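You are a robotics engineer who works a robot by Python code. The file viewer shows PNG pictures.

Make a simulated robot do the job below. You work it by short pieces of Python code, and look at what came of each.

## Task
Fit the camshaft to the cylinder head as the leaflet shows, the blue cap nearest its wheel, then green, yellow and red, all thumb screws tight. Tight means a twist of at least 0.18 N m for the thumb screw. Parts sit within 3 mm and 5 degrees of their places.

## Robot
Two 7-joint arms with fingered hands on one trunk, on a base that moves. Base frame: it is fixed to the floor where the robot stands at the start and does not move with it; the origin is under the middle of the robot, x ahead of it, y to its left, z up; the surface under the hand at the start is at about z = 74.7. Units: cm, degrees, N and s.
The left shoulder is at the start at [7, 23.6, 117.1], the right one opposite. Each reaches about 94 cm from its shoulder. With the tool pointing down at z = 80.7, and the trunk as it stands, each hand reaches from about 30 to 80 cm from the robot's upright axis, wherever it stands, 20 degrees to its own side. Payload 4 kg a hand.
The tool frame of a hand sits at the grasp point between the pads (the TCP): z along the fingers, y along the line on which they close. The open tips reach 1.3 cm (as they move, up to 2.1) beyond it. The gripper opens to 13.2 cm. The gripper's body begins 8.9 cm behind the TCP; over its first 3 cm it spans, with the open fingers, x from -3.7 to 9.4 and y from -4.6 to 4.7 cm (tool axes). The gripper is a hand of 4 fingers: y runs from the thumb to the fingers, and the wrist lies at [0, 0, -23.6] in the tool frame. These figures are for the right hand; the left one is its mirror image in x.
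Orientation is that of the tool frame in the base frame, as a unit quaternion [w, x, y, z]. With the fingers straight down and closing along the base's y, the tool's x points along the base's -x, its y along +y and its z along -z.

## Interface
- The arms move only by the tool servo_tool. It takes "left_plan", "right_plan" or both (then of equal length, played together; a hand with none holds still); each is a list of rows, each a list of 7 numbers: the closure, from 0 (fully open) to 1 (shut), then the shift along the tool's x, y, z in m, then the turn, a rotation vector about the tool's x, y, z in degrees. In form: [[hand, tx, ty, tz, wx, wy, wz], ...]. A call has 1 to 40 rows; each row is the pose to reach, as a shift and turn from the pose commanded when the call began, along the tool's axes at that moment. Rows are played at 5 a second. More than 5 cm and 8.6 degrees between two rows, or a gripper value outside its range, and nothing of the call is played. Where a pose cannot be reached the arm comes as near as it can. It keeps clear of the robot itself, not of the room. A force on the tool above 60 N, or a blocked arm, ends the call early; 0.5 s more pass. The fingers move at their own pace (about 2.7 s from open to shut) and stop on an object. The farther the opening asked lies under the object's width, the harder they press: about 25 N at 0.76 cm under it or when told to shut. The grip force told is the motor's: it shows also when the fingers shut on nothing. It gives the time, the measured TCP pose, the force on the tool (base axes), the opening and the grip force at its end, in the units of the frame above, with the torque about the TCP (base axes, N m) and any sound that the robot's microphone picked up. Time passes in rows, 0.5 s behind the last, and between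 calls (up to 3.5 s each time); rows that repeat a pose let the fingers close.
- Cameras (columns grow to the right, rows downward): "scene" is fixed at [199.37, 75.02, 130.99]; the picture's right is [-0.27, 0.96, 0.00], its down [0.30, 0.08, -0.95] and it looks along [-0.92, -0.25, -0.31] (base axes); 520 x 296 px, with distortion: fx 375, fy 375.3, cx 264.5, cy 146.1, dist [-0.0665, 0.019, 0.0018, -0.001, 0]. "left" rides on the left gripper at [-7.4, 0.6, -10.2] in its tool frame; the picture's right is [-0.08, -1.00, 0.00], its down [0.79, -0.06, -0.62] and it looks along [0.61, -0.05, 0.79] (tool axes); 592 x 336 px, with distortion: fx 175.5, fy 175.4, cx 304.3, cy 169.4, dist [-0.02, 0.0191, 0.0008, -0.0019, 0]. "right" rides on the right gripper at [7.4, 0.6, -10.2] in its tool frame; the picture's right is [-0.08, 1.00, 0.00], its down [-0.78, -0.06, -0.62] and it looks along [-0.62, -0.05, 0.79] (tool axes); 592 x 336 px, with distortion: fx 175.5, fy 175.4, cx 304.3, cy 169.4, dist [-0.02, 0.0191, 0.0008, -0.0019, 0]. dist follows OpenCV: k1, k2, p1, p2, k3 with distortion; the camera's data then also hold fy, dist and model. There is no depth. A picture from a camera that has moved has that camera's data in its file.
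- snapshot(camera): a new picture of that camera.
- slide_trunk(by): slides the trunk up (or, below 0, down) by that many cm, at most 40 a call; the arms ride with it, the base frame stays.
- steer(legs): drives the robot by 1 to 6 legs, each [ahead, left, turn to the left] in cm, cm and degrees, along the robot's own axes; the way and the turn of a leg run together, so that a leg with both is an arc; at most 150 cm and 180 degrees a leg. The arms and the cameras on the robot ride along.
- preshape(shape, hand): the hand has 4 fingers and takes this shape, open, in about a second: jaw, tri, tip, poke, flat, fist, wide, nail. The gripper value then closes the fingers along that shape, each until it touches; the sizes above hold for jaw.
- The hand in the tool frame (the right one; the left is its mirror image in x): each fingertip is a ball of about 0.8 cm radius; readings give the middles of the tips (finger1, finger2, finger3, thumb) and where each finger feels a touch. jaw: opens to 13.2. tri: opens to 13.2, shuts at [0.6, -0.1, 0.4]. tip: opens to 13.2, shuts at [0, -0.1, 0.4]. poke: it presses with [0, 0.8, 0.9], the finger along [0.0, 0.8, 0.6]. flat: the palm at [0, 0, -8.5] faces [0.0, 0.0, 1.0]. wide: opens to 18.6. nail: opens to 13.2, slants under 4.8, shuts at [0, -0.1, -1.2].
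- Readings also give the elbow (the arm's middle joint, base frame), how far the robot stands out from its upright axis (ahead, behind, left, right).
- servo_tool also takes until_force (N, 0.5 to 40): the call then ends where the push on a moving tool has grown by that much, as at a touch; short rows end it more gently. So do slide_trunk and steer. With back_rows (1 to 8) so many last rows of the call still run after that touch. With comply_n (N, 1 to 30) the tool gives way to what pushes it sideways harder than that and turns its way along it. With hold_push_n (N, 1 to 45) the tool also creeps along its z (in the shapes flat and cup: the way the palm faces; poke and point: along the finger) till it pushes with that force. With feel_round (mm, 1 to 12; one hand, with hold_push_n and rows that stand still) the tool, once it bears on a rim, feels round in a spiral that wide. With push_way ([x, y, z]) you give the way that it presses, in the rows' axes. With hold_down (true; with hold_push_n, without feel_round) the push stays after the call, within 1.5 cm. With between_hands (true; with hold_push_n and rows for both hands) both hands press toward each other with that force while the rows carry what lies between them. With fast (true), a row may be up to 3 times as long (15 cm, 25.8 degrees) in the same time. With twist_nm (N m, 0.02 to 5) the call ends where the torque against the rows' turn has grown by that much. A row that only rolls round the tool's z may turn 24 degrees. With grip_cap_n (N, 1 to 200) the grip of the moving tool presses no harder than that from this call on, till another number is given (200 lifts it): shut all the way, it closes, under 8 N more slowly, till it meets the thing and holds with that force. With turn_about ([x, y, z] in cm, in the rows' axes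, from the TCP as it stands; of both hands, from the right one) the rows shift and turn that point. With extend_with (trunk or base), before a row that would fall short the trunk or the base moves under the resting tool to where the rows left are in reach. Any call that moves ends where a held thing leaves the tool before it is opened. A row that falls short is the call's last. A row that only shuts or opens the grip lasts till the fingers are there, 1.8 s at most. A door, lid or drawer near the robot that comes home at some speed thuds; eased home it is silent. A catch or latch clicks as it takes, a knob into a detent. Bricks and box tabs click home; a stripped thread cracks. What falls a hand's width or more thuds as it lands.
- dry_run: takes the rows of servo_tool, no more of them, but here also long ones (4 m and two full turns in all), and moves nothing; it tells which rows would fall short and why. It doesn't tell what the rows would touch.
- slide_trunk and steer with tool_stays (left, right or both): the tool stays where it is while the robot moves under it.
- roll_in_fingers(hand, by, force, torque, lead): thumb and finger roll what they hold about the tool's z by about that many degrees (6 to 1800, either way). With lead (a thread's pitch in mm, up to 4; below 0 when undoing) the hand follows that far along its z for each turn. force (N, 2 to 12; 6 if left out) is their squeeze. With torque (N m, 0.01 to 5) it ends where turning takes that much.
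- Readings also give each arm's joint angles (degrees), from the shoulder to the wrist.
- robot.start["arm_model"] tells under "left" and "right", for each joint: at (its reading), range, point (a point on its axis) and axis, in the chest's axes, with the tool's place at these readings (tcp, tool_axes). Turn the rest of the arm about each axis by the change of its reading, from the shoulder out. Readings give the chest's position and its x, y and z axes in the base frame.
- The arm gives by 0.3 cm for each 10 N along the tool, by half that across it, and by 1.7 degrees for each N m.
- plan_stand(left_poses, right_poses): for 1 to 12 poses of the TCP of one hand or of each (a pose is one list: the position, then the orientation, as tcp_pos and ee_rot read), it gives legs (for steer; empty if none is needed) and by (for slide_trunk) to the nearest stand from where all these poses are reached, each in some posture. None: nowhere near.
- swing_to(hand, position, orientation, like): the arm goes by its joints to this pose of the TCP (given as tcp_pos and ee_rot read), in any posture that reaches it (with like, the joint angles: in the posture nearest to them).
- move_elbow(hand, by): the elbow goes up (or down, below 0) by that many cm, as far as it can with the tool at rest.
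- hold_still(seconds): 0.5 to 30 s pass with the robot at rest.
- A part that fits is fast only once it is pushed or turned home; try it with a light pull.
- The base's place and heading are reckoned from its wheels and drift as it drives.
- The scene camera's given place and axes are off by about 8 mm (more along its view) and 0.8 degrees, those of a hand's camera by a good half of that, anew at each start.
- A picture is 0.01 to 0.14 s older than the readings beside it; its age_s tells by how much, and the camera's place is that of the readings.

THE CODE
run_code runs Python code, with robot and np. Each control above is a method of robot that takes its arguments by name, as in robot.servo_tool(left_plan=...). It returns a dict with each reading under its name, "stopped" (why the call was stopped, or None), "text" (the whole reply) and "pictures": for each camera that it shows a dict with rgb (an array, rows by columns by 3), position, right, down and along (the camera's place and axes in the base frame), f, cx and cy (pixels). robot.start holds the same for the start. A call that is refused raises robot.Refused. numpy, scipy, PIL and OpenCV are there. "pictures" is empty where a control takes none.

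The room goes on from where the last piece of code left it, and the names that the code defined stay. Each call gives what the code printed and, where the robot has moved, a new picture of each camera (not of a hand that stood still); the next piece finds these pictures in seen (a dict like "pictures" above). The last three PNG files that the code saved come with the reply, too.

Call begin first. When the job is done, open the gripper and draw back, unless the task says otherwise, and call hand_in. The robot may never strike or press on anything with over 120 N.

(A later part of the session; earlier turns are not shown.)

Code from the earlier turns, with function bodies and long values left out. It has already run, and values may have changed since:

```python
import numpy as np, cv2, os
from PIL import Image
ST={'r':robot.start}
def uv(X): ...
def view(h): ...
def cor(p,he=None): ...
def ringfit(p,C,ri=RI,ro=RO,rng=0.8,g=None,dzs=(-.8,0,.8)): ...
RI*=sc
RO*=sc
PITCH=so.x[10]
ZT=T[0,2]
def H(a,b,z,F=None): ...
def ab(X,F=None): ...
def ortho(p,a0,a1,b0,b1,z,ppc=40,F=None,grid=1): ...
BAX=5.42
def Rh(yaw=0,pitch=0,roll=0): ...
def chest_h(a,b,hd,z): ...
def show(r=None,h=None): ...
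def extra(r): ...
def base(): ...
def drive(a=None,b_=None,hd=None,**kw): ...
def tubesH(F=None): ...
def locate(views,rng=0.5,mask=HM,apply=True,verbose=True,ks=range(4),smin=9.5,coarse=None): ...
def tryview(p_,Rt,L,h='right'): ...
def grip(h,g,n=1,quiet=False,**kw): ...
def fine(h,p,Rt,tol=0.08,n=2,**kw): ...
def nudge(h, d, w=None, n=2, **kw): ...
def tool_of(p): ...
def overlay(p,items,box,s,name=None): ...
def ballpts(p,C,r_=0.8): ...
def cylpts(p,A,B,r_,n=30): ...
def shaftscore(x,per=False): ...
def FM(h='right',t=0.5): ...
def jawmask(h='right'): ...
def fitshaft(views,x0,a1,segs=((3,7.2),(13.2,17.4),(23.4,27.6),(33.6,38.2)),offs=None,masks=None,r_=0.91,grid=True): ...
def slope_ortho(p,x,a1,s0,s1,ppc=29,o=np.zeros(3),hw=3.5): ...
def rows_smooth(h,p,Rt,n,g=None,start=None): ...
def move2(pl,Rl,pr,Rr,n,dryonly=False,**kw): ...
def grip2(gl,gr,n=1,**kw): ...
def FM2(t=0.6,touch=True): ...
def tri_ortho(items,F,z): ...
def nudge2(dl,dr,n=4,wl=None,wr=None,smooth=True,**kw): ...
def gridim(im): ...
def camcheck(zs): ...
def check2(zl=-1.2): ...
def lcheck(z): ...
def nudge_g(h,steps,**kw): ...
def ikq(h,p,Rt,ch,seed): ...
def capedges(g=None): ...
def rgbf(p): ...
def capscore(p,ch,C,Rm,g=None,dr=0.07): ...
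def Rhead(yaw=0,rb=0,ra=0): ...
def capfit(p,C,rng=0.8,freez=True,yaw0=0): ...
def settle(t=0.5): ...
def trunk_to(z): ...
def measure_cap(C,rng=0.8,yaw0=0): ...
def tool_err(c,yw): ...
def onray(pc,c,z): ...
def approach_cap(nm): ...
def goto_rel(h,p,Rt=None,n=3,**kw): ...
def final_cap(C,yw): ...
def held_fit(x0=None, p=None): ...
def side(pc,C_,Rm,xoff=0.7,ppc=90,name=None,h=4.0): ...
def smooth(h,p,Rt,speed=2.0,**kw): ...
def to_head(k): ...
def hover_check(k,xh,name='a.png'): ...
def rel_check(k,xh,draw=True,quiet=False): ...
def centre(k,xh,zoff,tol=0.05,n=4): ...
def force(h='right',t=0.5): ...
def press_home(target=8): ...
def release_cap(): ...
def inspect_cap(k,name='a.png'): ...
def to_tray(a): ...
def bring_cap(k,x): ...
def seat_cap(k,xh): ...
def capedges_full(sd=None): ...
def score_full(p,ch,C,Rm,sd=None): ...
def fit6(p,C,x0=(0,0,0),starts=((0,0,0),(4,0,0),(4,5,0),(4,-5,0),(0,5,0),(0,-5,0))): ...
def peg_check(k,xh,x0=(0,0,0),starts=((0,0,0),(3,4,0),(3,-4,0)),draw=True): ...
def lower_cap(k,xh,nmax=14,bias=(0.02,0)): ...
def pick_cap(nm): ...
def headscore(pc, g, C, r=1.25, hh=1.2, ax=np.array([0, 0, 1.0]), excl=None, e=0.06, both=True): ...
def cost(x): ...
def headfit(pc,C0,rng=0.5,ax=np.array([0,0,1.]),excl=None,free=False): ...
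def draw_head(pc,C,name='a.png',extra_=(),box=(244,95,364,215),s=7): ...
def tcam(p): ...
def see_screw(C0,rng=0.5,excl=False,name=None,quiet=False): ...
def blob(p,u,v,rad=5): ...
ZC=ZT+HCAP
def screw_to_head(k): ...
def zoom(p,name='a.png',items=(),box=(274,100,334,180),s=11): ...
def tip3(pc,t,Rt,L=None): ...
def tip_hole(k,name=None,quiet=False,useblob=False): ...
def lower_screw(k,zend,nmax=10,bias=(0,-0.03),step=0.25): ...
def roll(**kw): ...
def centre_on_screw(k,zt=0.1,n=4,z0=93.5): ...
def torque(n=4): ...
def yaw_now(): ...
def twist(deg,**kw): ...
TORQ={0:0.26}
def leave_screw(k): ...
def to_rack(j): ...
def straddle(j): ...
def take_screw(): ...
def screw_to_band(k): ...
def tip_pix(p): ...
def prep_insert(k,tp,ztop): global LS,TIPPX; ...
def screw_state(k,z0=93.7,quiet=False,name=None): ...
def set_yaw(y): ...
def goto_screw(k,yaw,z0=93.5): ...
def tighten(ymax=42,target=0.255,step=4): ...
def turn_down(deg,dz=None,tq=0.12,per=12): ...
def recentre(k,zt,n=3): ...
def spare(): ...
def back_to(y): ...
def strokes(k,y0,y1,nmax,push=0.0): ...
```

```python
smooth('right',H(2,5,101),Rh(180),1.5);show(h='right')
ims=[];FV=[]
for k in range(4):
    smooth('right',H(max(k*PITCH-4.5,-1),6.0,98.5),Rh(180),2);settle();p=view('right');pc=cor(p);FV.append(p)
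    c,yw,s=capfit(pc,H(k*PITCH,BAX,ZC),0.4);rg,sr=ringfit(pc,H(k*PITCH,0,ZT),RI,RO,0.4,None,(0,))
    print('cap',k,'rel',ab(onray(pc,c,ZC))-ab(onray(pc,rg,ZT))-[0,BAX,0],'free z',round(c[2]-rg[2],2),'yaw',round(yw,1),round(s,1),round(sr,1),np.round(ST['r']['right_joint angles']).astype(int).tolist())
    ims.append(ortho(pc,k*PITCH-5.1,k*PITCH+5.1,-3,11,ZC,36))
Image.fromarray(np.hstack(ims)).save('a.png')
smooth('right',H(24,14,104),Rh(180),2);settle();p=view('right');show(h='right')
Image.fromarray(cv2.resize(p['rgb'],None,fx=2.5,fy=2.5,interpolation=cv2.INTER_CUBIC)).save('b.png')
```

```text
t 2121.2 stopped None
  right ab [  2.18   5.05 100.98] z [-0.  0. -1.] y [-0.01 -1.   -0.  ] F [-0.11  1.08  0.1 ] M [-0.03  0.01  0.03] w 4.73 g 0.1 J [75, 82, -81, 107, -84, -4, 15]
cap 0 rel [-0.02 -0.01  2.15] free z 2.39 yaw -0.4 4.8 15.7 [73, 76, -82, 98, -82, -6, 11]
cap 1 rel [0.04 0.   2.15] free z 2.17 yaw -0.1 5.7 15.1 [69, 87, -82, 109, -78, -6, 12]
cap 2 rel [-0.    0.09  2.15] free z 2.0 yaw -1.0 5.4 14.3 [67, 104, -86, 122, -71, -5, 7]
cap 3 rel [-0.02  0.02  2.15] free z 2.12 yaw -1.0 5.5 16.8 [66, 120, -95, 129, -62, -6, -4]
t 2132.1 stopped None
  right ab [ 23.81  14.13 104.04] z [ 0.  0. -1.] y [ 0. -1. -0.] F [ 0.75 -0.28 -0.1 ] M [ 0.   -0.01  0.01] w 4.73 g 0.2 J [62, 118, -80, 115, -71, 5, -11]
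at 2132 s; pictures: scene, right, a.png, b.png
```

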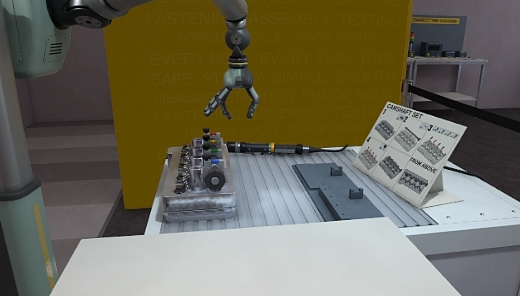

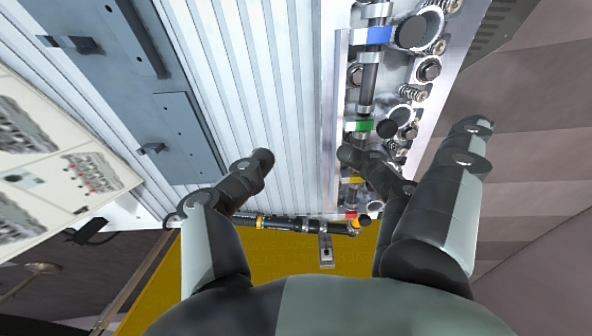

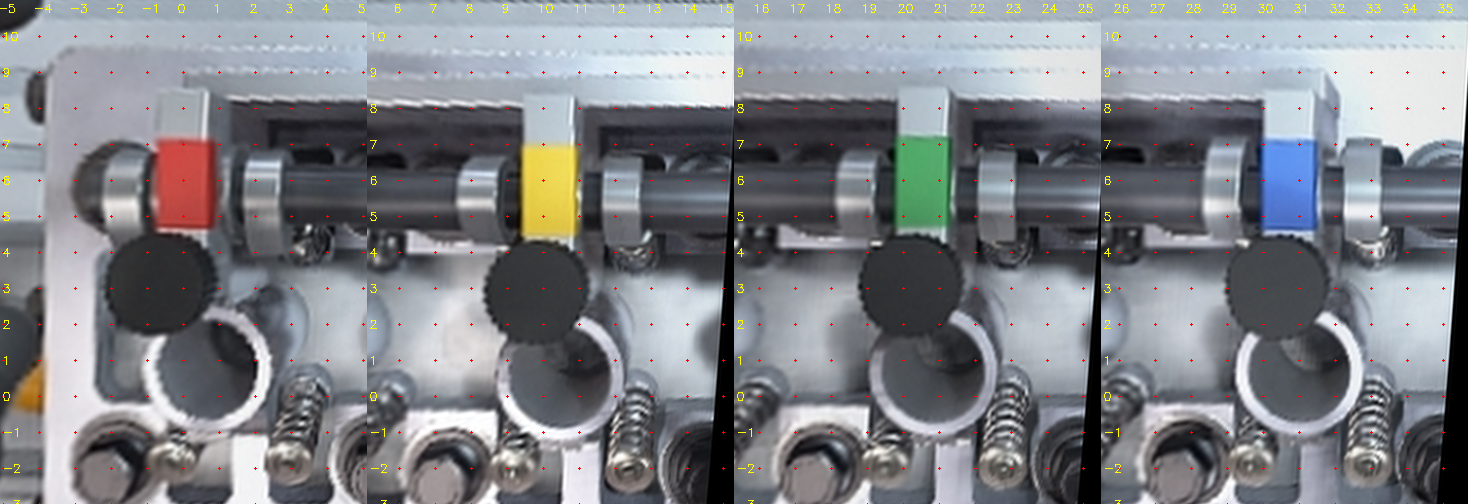

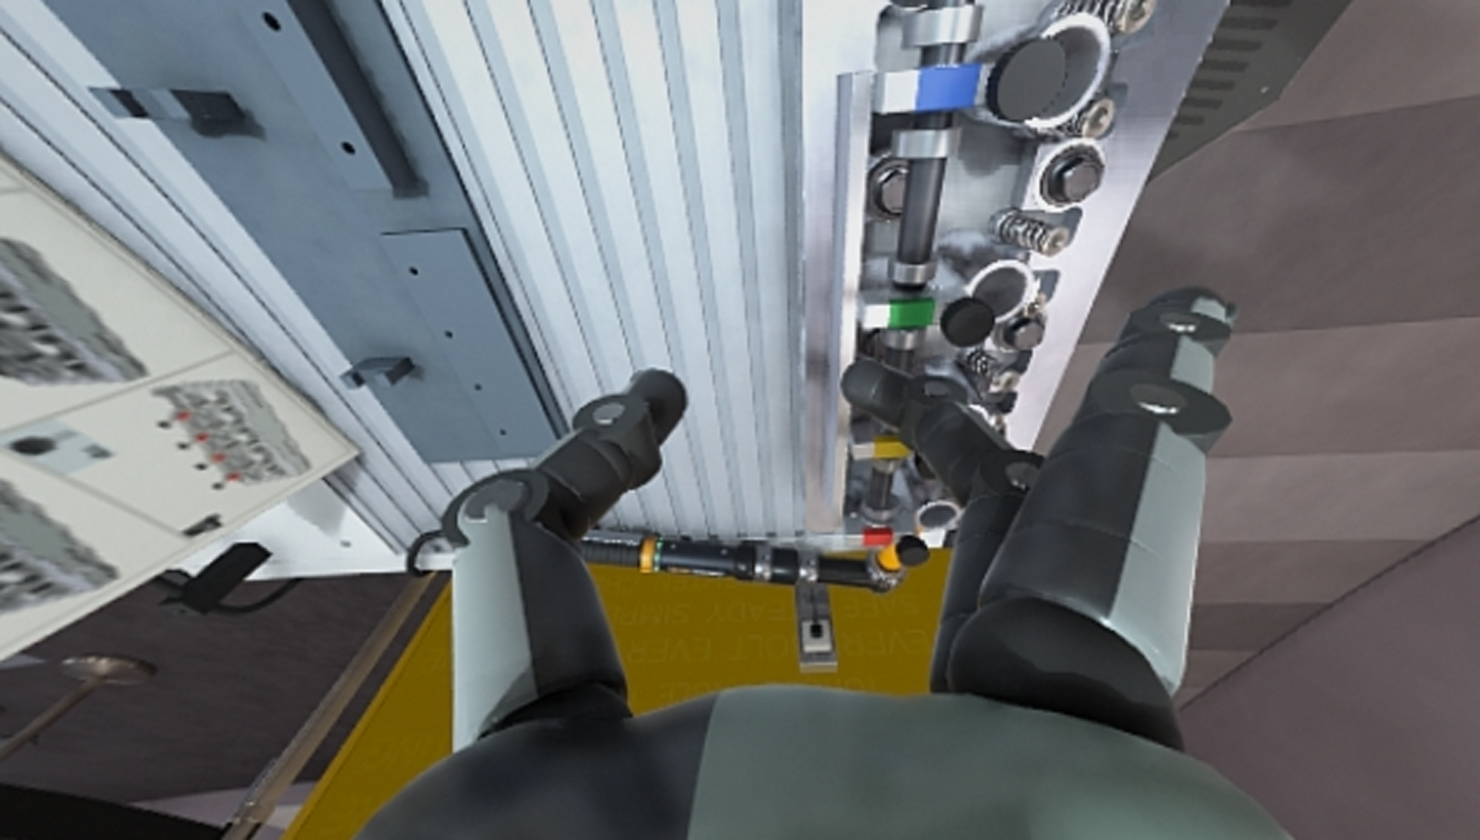

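```python
def allpics():
    out=[]
    for n,v in list(globals().items()):
        if isinstance(v,dict) and 'rgb' in v: out.append((n,v))
        elif isinstance(v,(list,tuple)):
            for i,x in enumerate(v):
                if isinstance(x,dict) and 'rgb' in x: out.append((f'{n}[{i}]',x))
        elif isinstance(v,dict):
            for i,x in v.items():
                if isinstance(x,dict) and 'rgb' in x: out.append((f'{n}[{i}]',x))
    return out
Lc=H(28,66,88);L=[]
for n,p_ in allpics():
    d=Lc-np.array(p_['position']);cs=d@np.array(p_['along'])/np.linalg.norm(d)
    if cs>0.75 and np.linalg.norm(d)<50: L.append((np.linalg.norm(d),n,p_,cs))
L.sort(key=lambda x:x[0]);print([(round(a),n,round(c,2)) for a,n,_,c in L])
for i,nm in enumerate(['a.png','b.png']):
    if i<len(L): Image.fromarray(cv2.resize(L[i][2]['rgb'],None,fx=2.6,fy=2.6,interpolation=cv2.INTER_CUBIC)).save(nm)
```

```text
[(33, 'W[4]', np.float64(0.92)), (34, 'WC[4]', np.float64(0.92)), (34, 'pt2', np.float64(0.76)), (34, 'W[3]', np.float64(0.92)), (35, 'WC[3]', np.float64(0.92)), (35, 'pt1', np.float64(0.78)), (38, 'pt3', np.float64(0.94))]
at 2132 s; pictures: a.png, b.png
```

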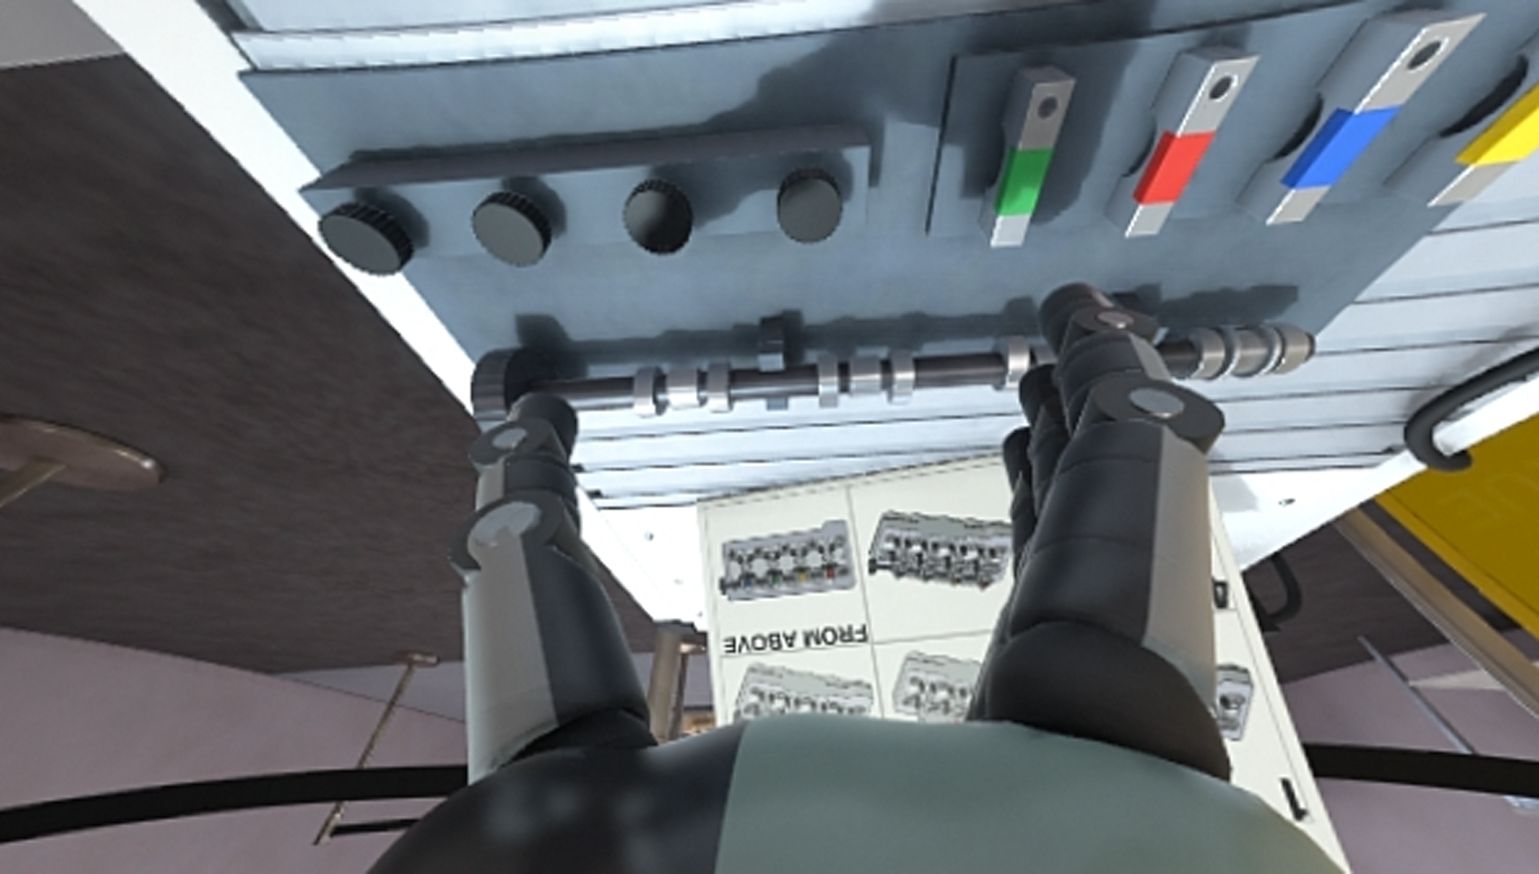

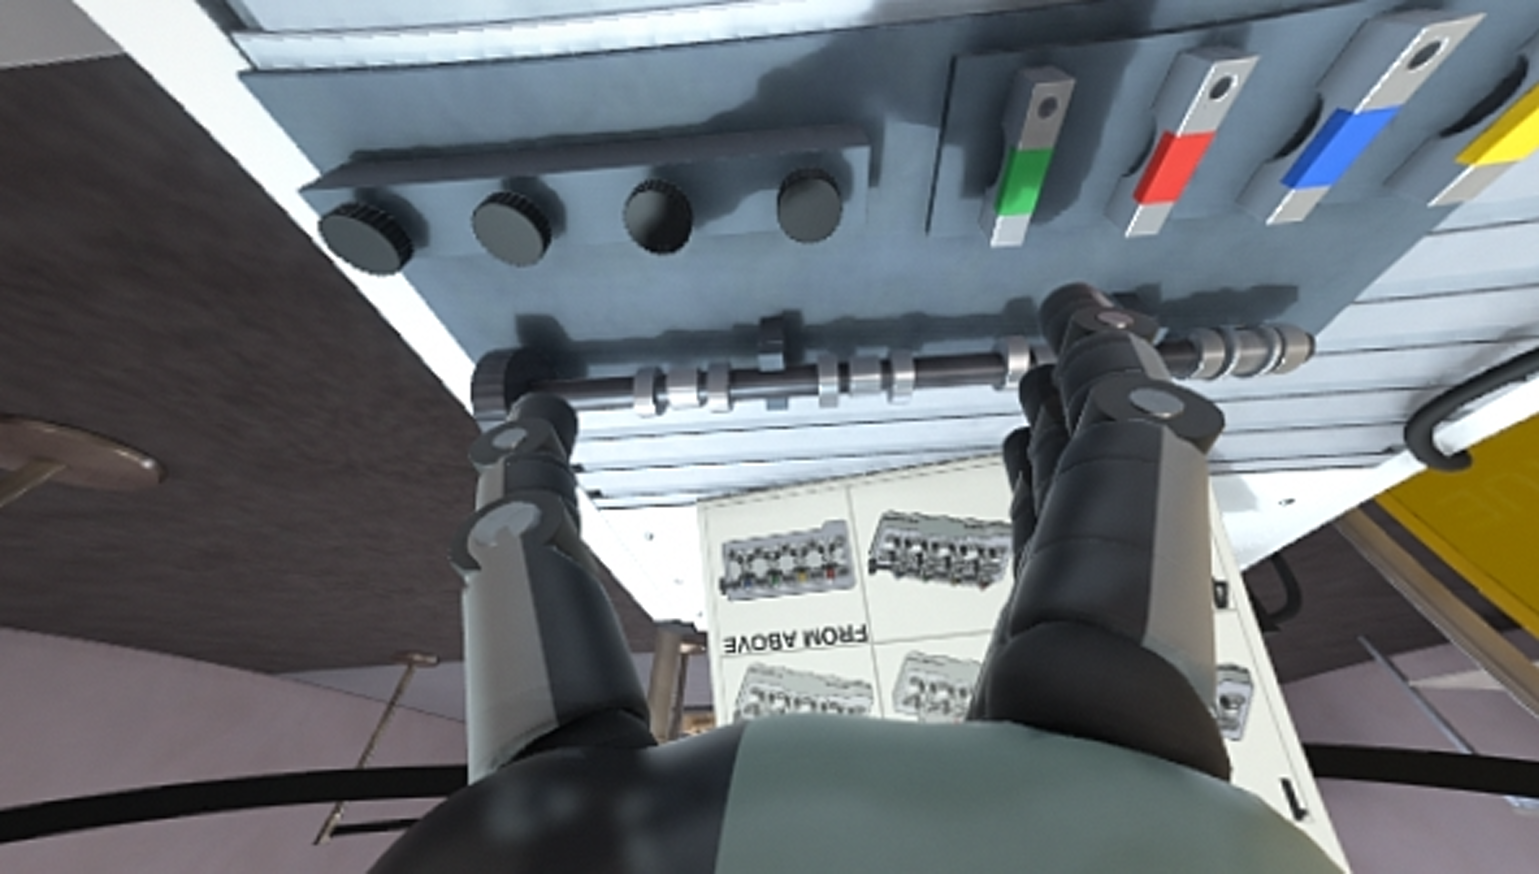

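```python
grip('right',0.0,2,quiet=True)
smooth('right',H(20,12,112),Rh(180),2)
trunk_to(143);settle(1.0);show()
sc=robot.snapshot(camera='scene')['pictures']['scene']
Image.fromarray(cv2.resize(sc['rgb'][80:240,130:480],None,fx=4,fy=4,interpolation=cv2.INTER_CUBIC)).save('a.png')
s0=robot.start['pictures']['scene']
Image.fromarray(cv2.resize(s0['rgb'][80:240,130:480],None,fx=4,fy=4,interpolation=cv2.INTER_CUBIC)).save('b.png')
```

```text
t 2138.3 stopped None
  left ab [-14.07 -60.68 123.25] z [ 0. -0. -1.] y [0.99 0.15 0.  ] F [ 0.53 -0.28 -1.2 ] M [ 0.    0.   -0.02] w 13.16 g 0.1 J [129, 39, -118, 119, -74, 25, 4]
  right ab [ 20.09  11.99 117.41] z [-0.01 -0.01 -1.  ] y [ 0.   -1.    0.01] F [-0.66  0.68 -0.7 ] M [-0.05  0.03 -0.02] w 13.22 g 0.0 J [41, 124, -54, 120, -70, 17, -2]
at 2138 s; pictures: scene, right, left, a.png, b.png
```

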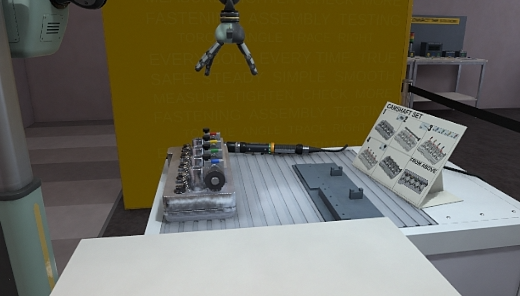

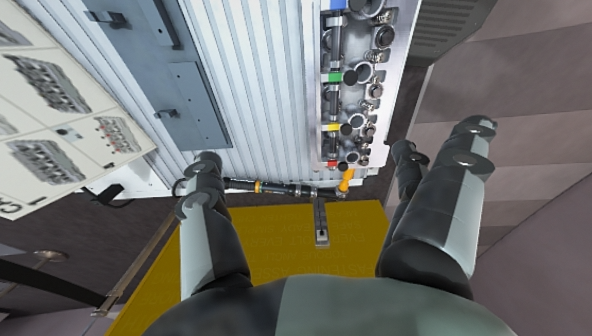

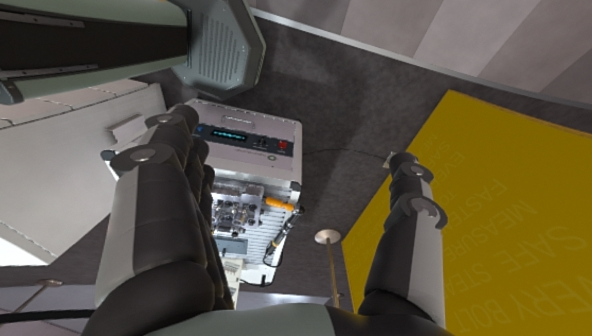

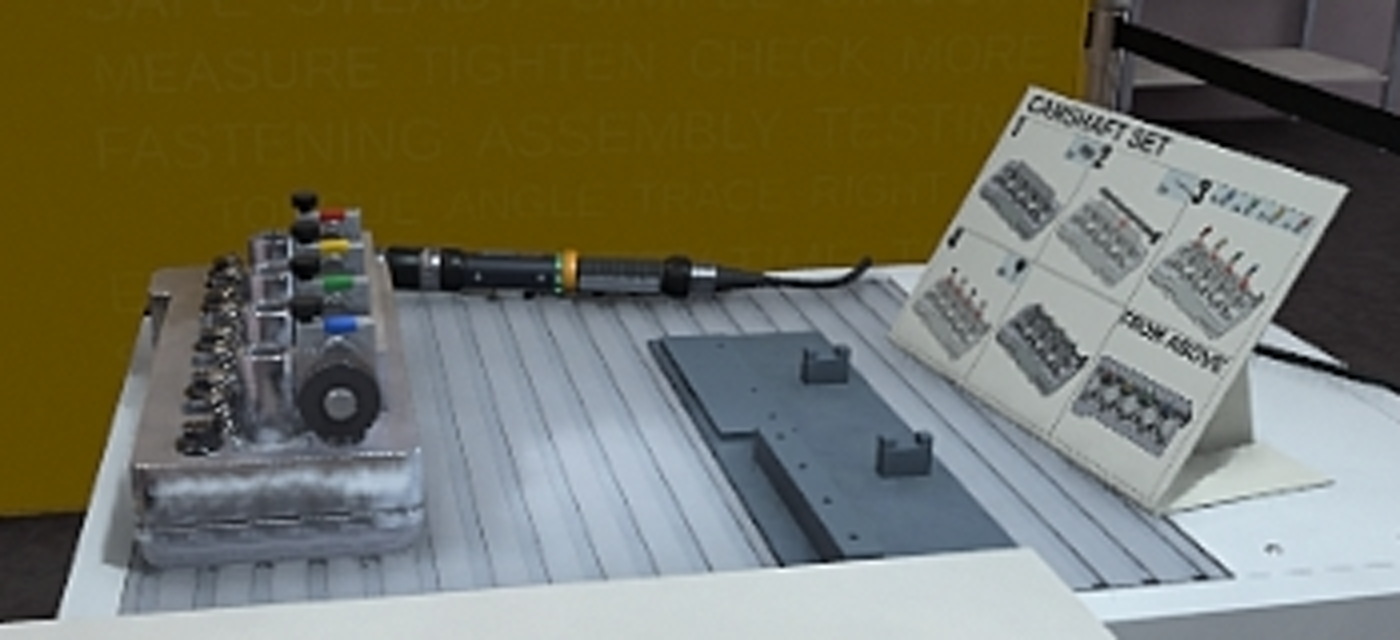

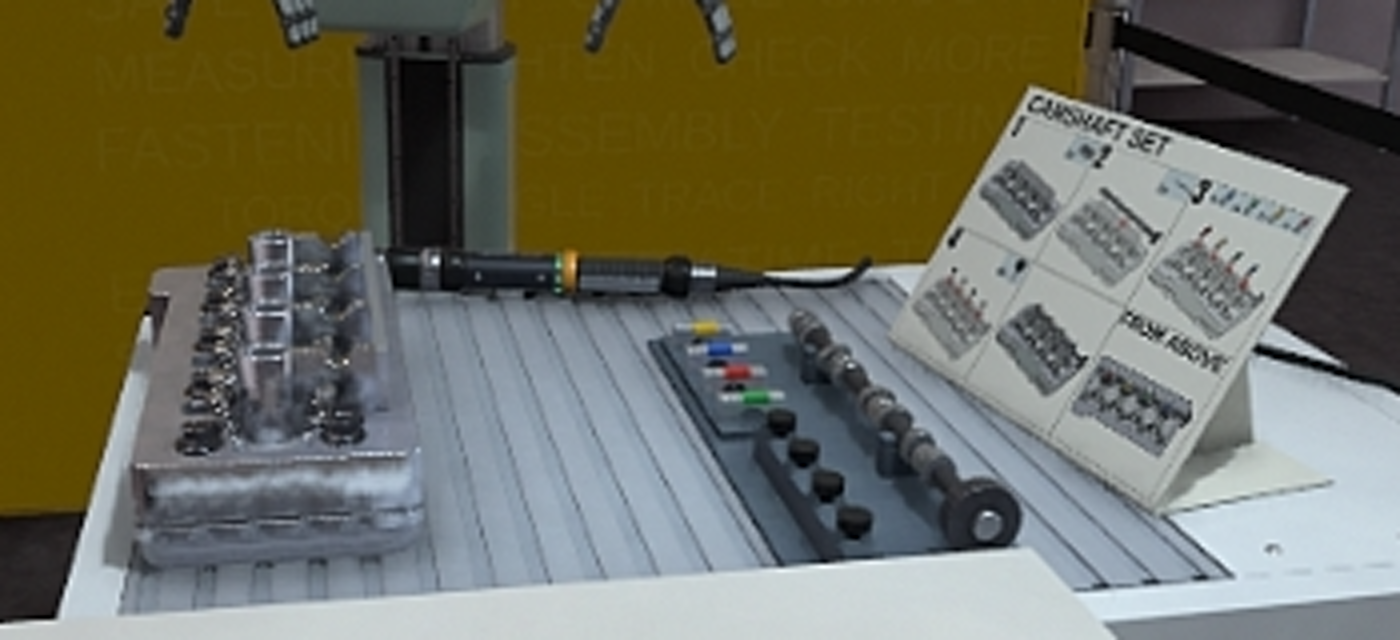

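Request:
hand_in()

```text
Handed in.
```

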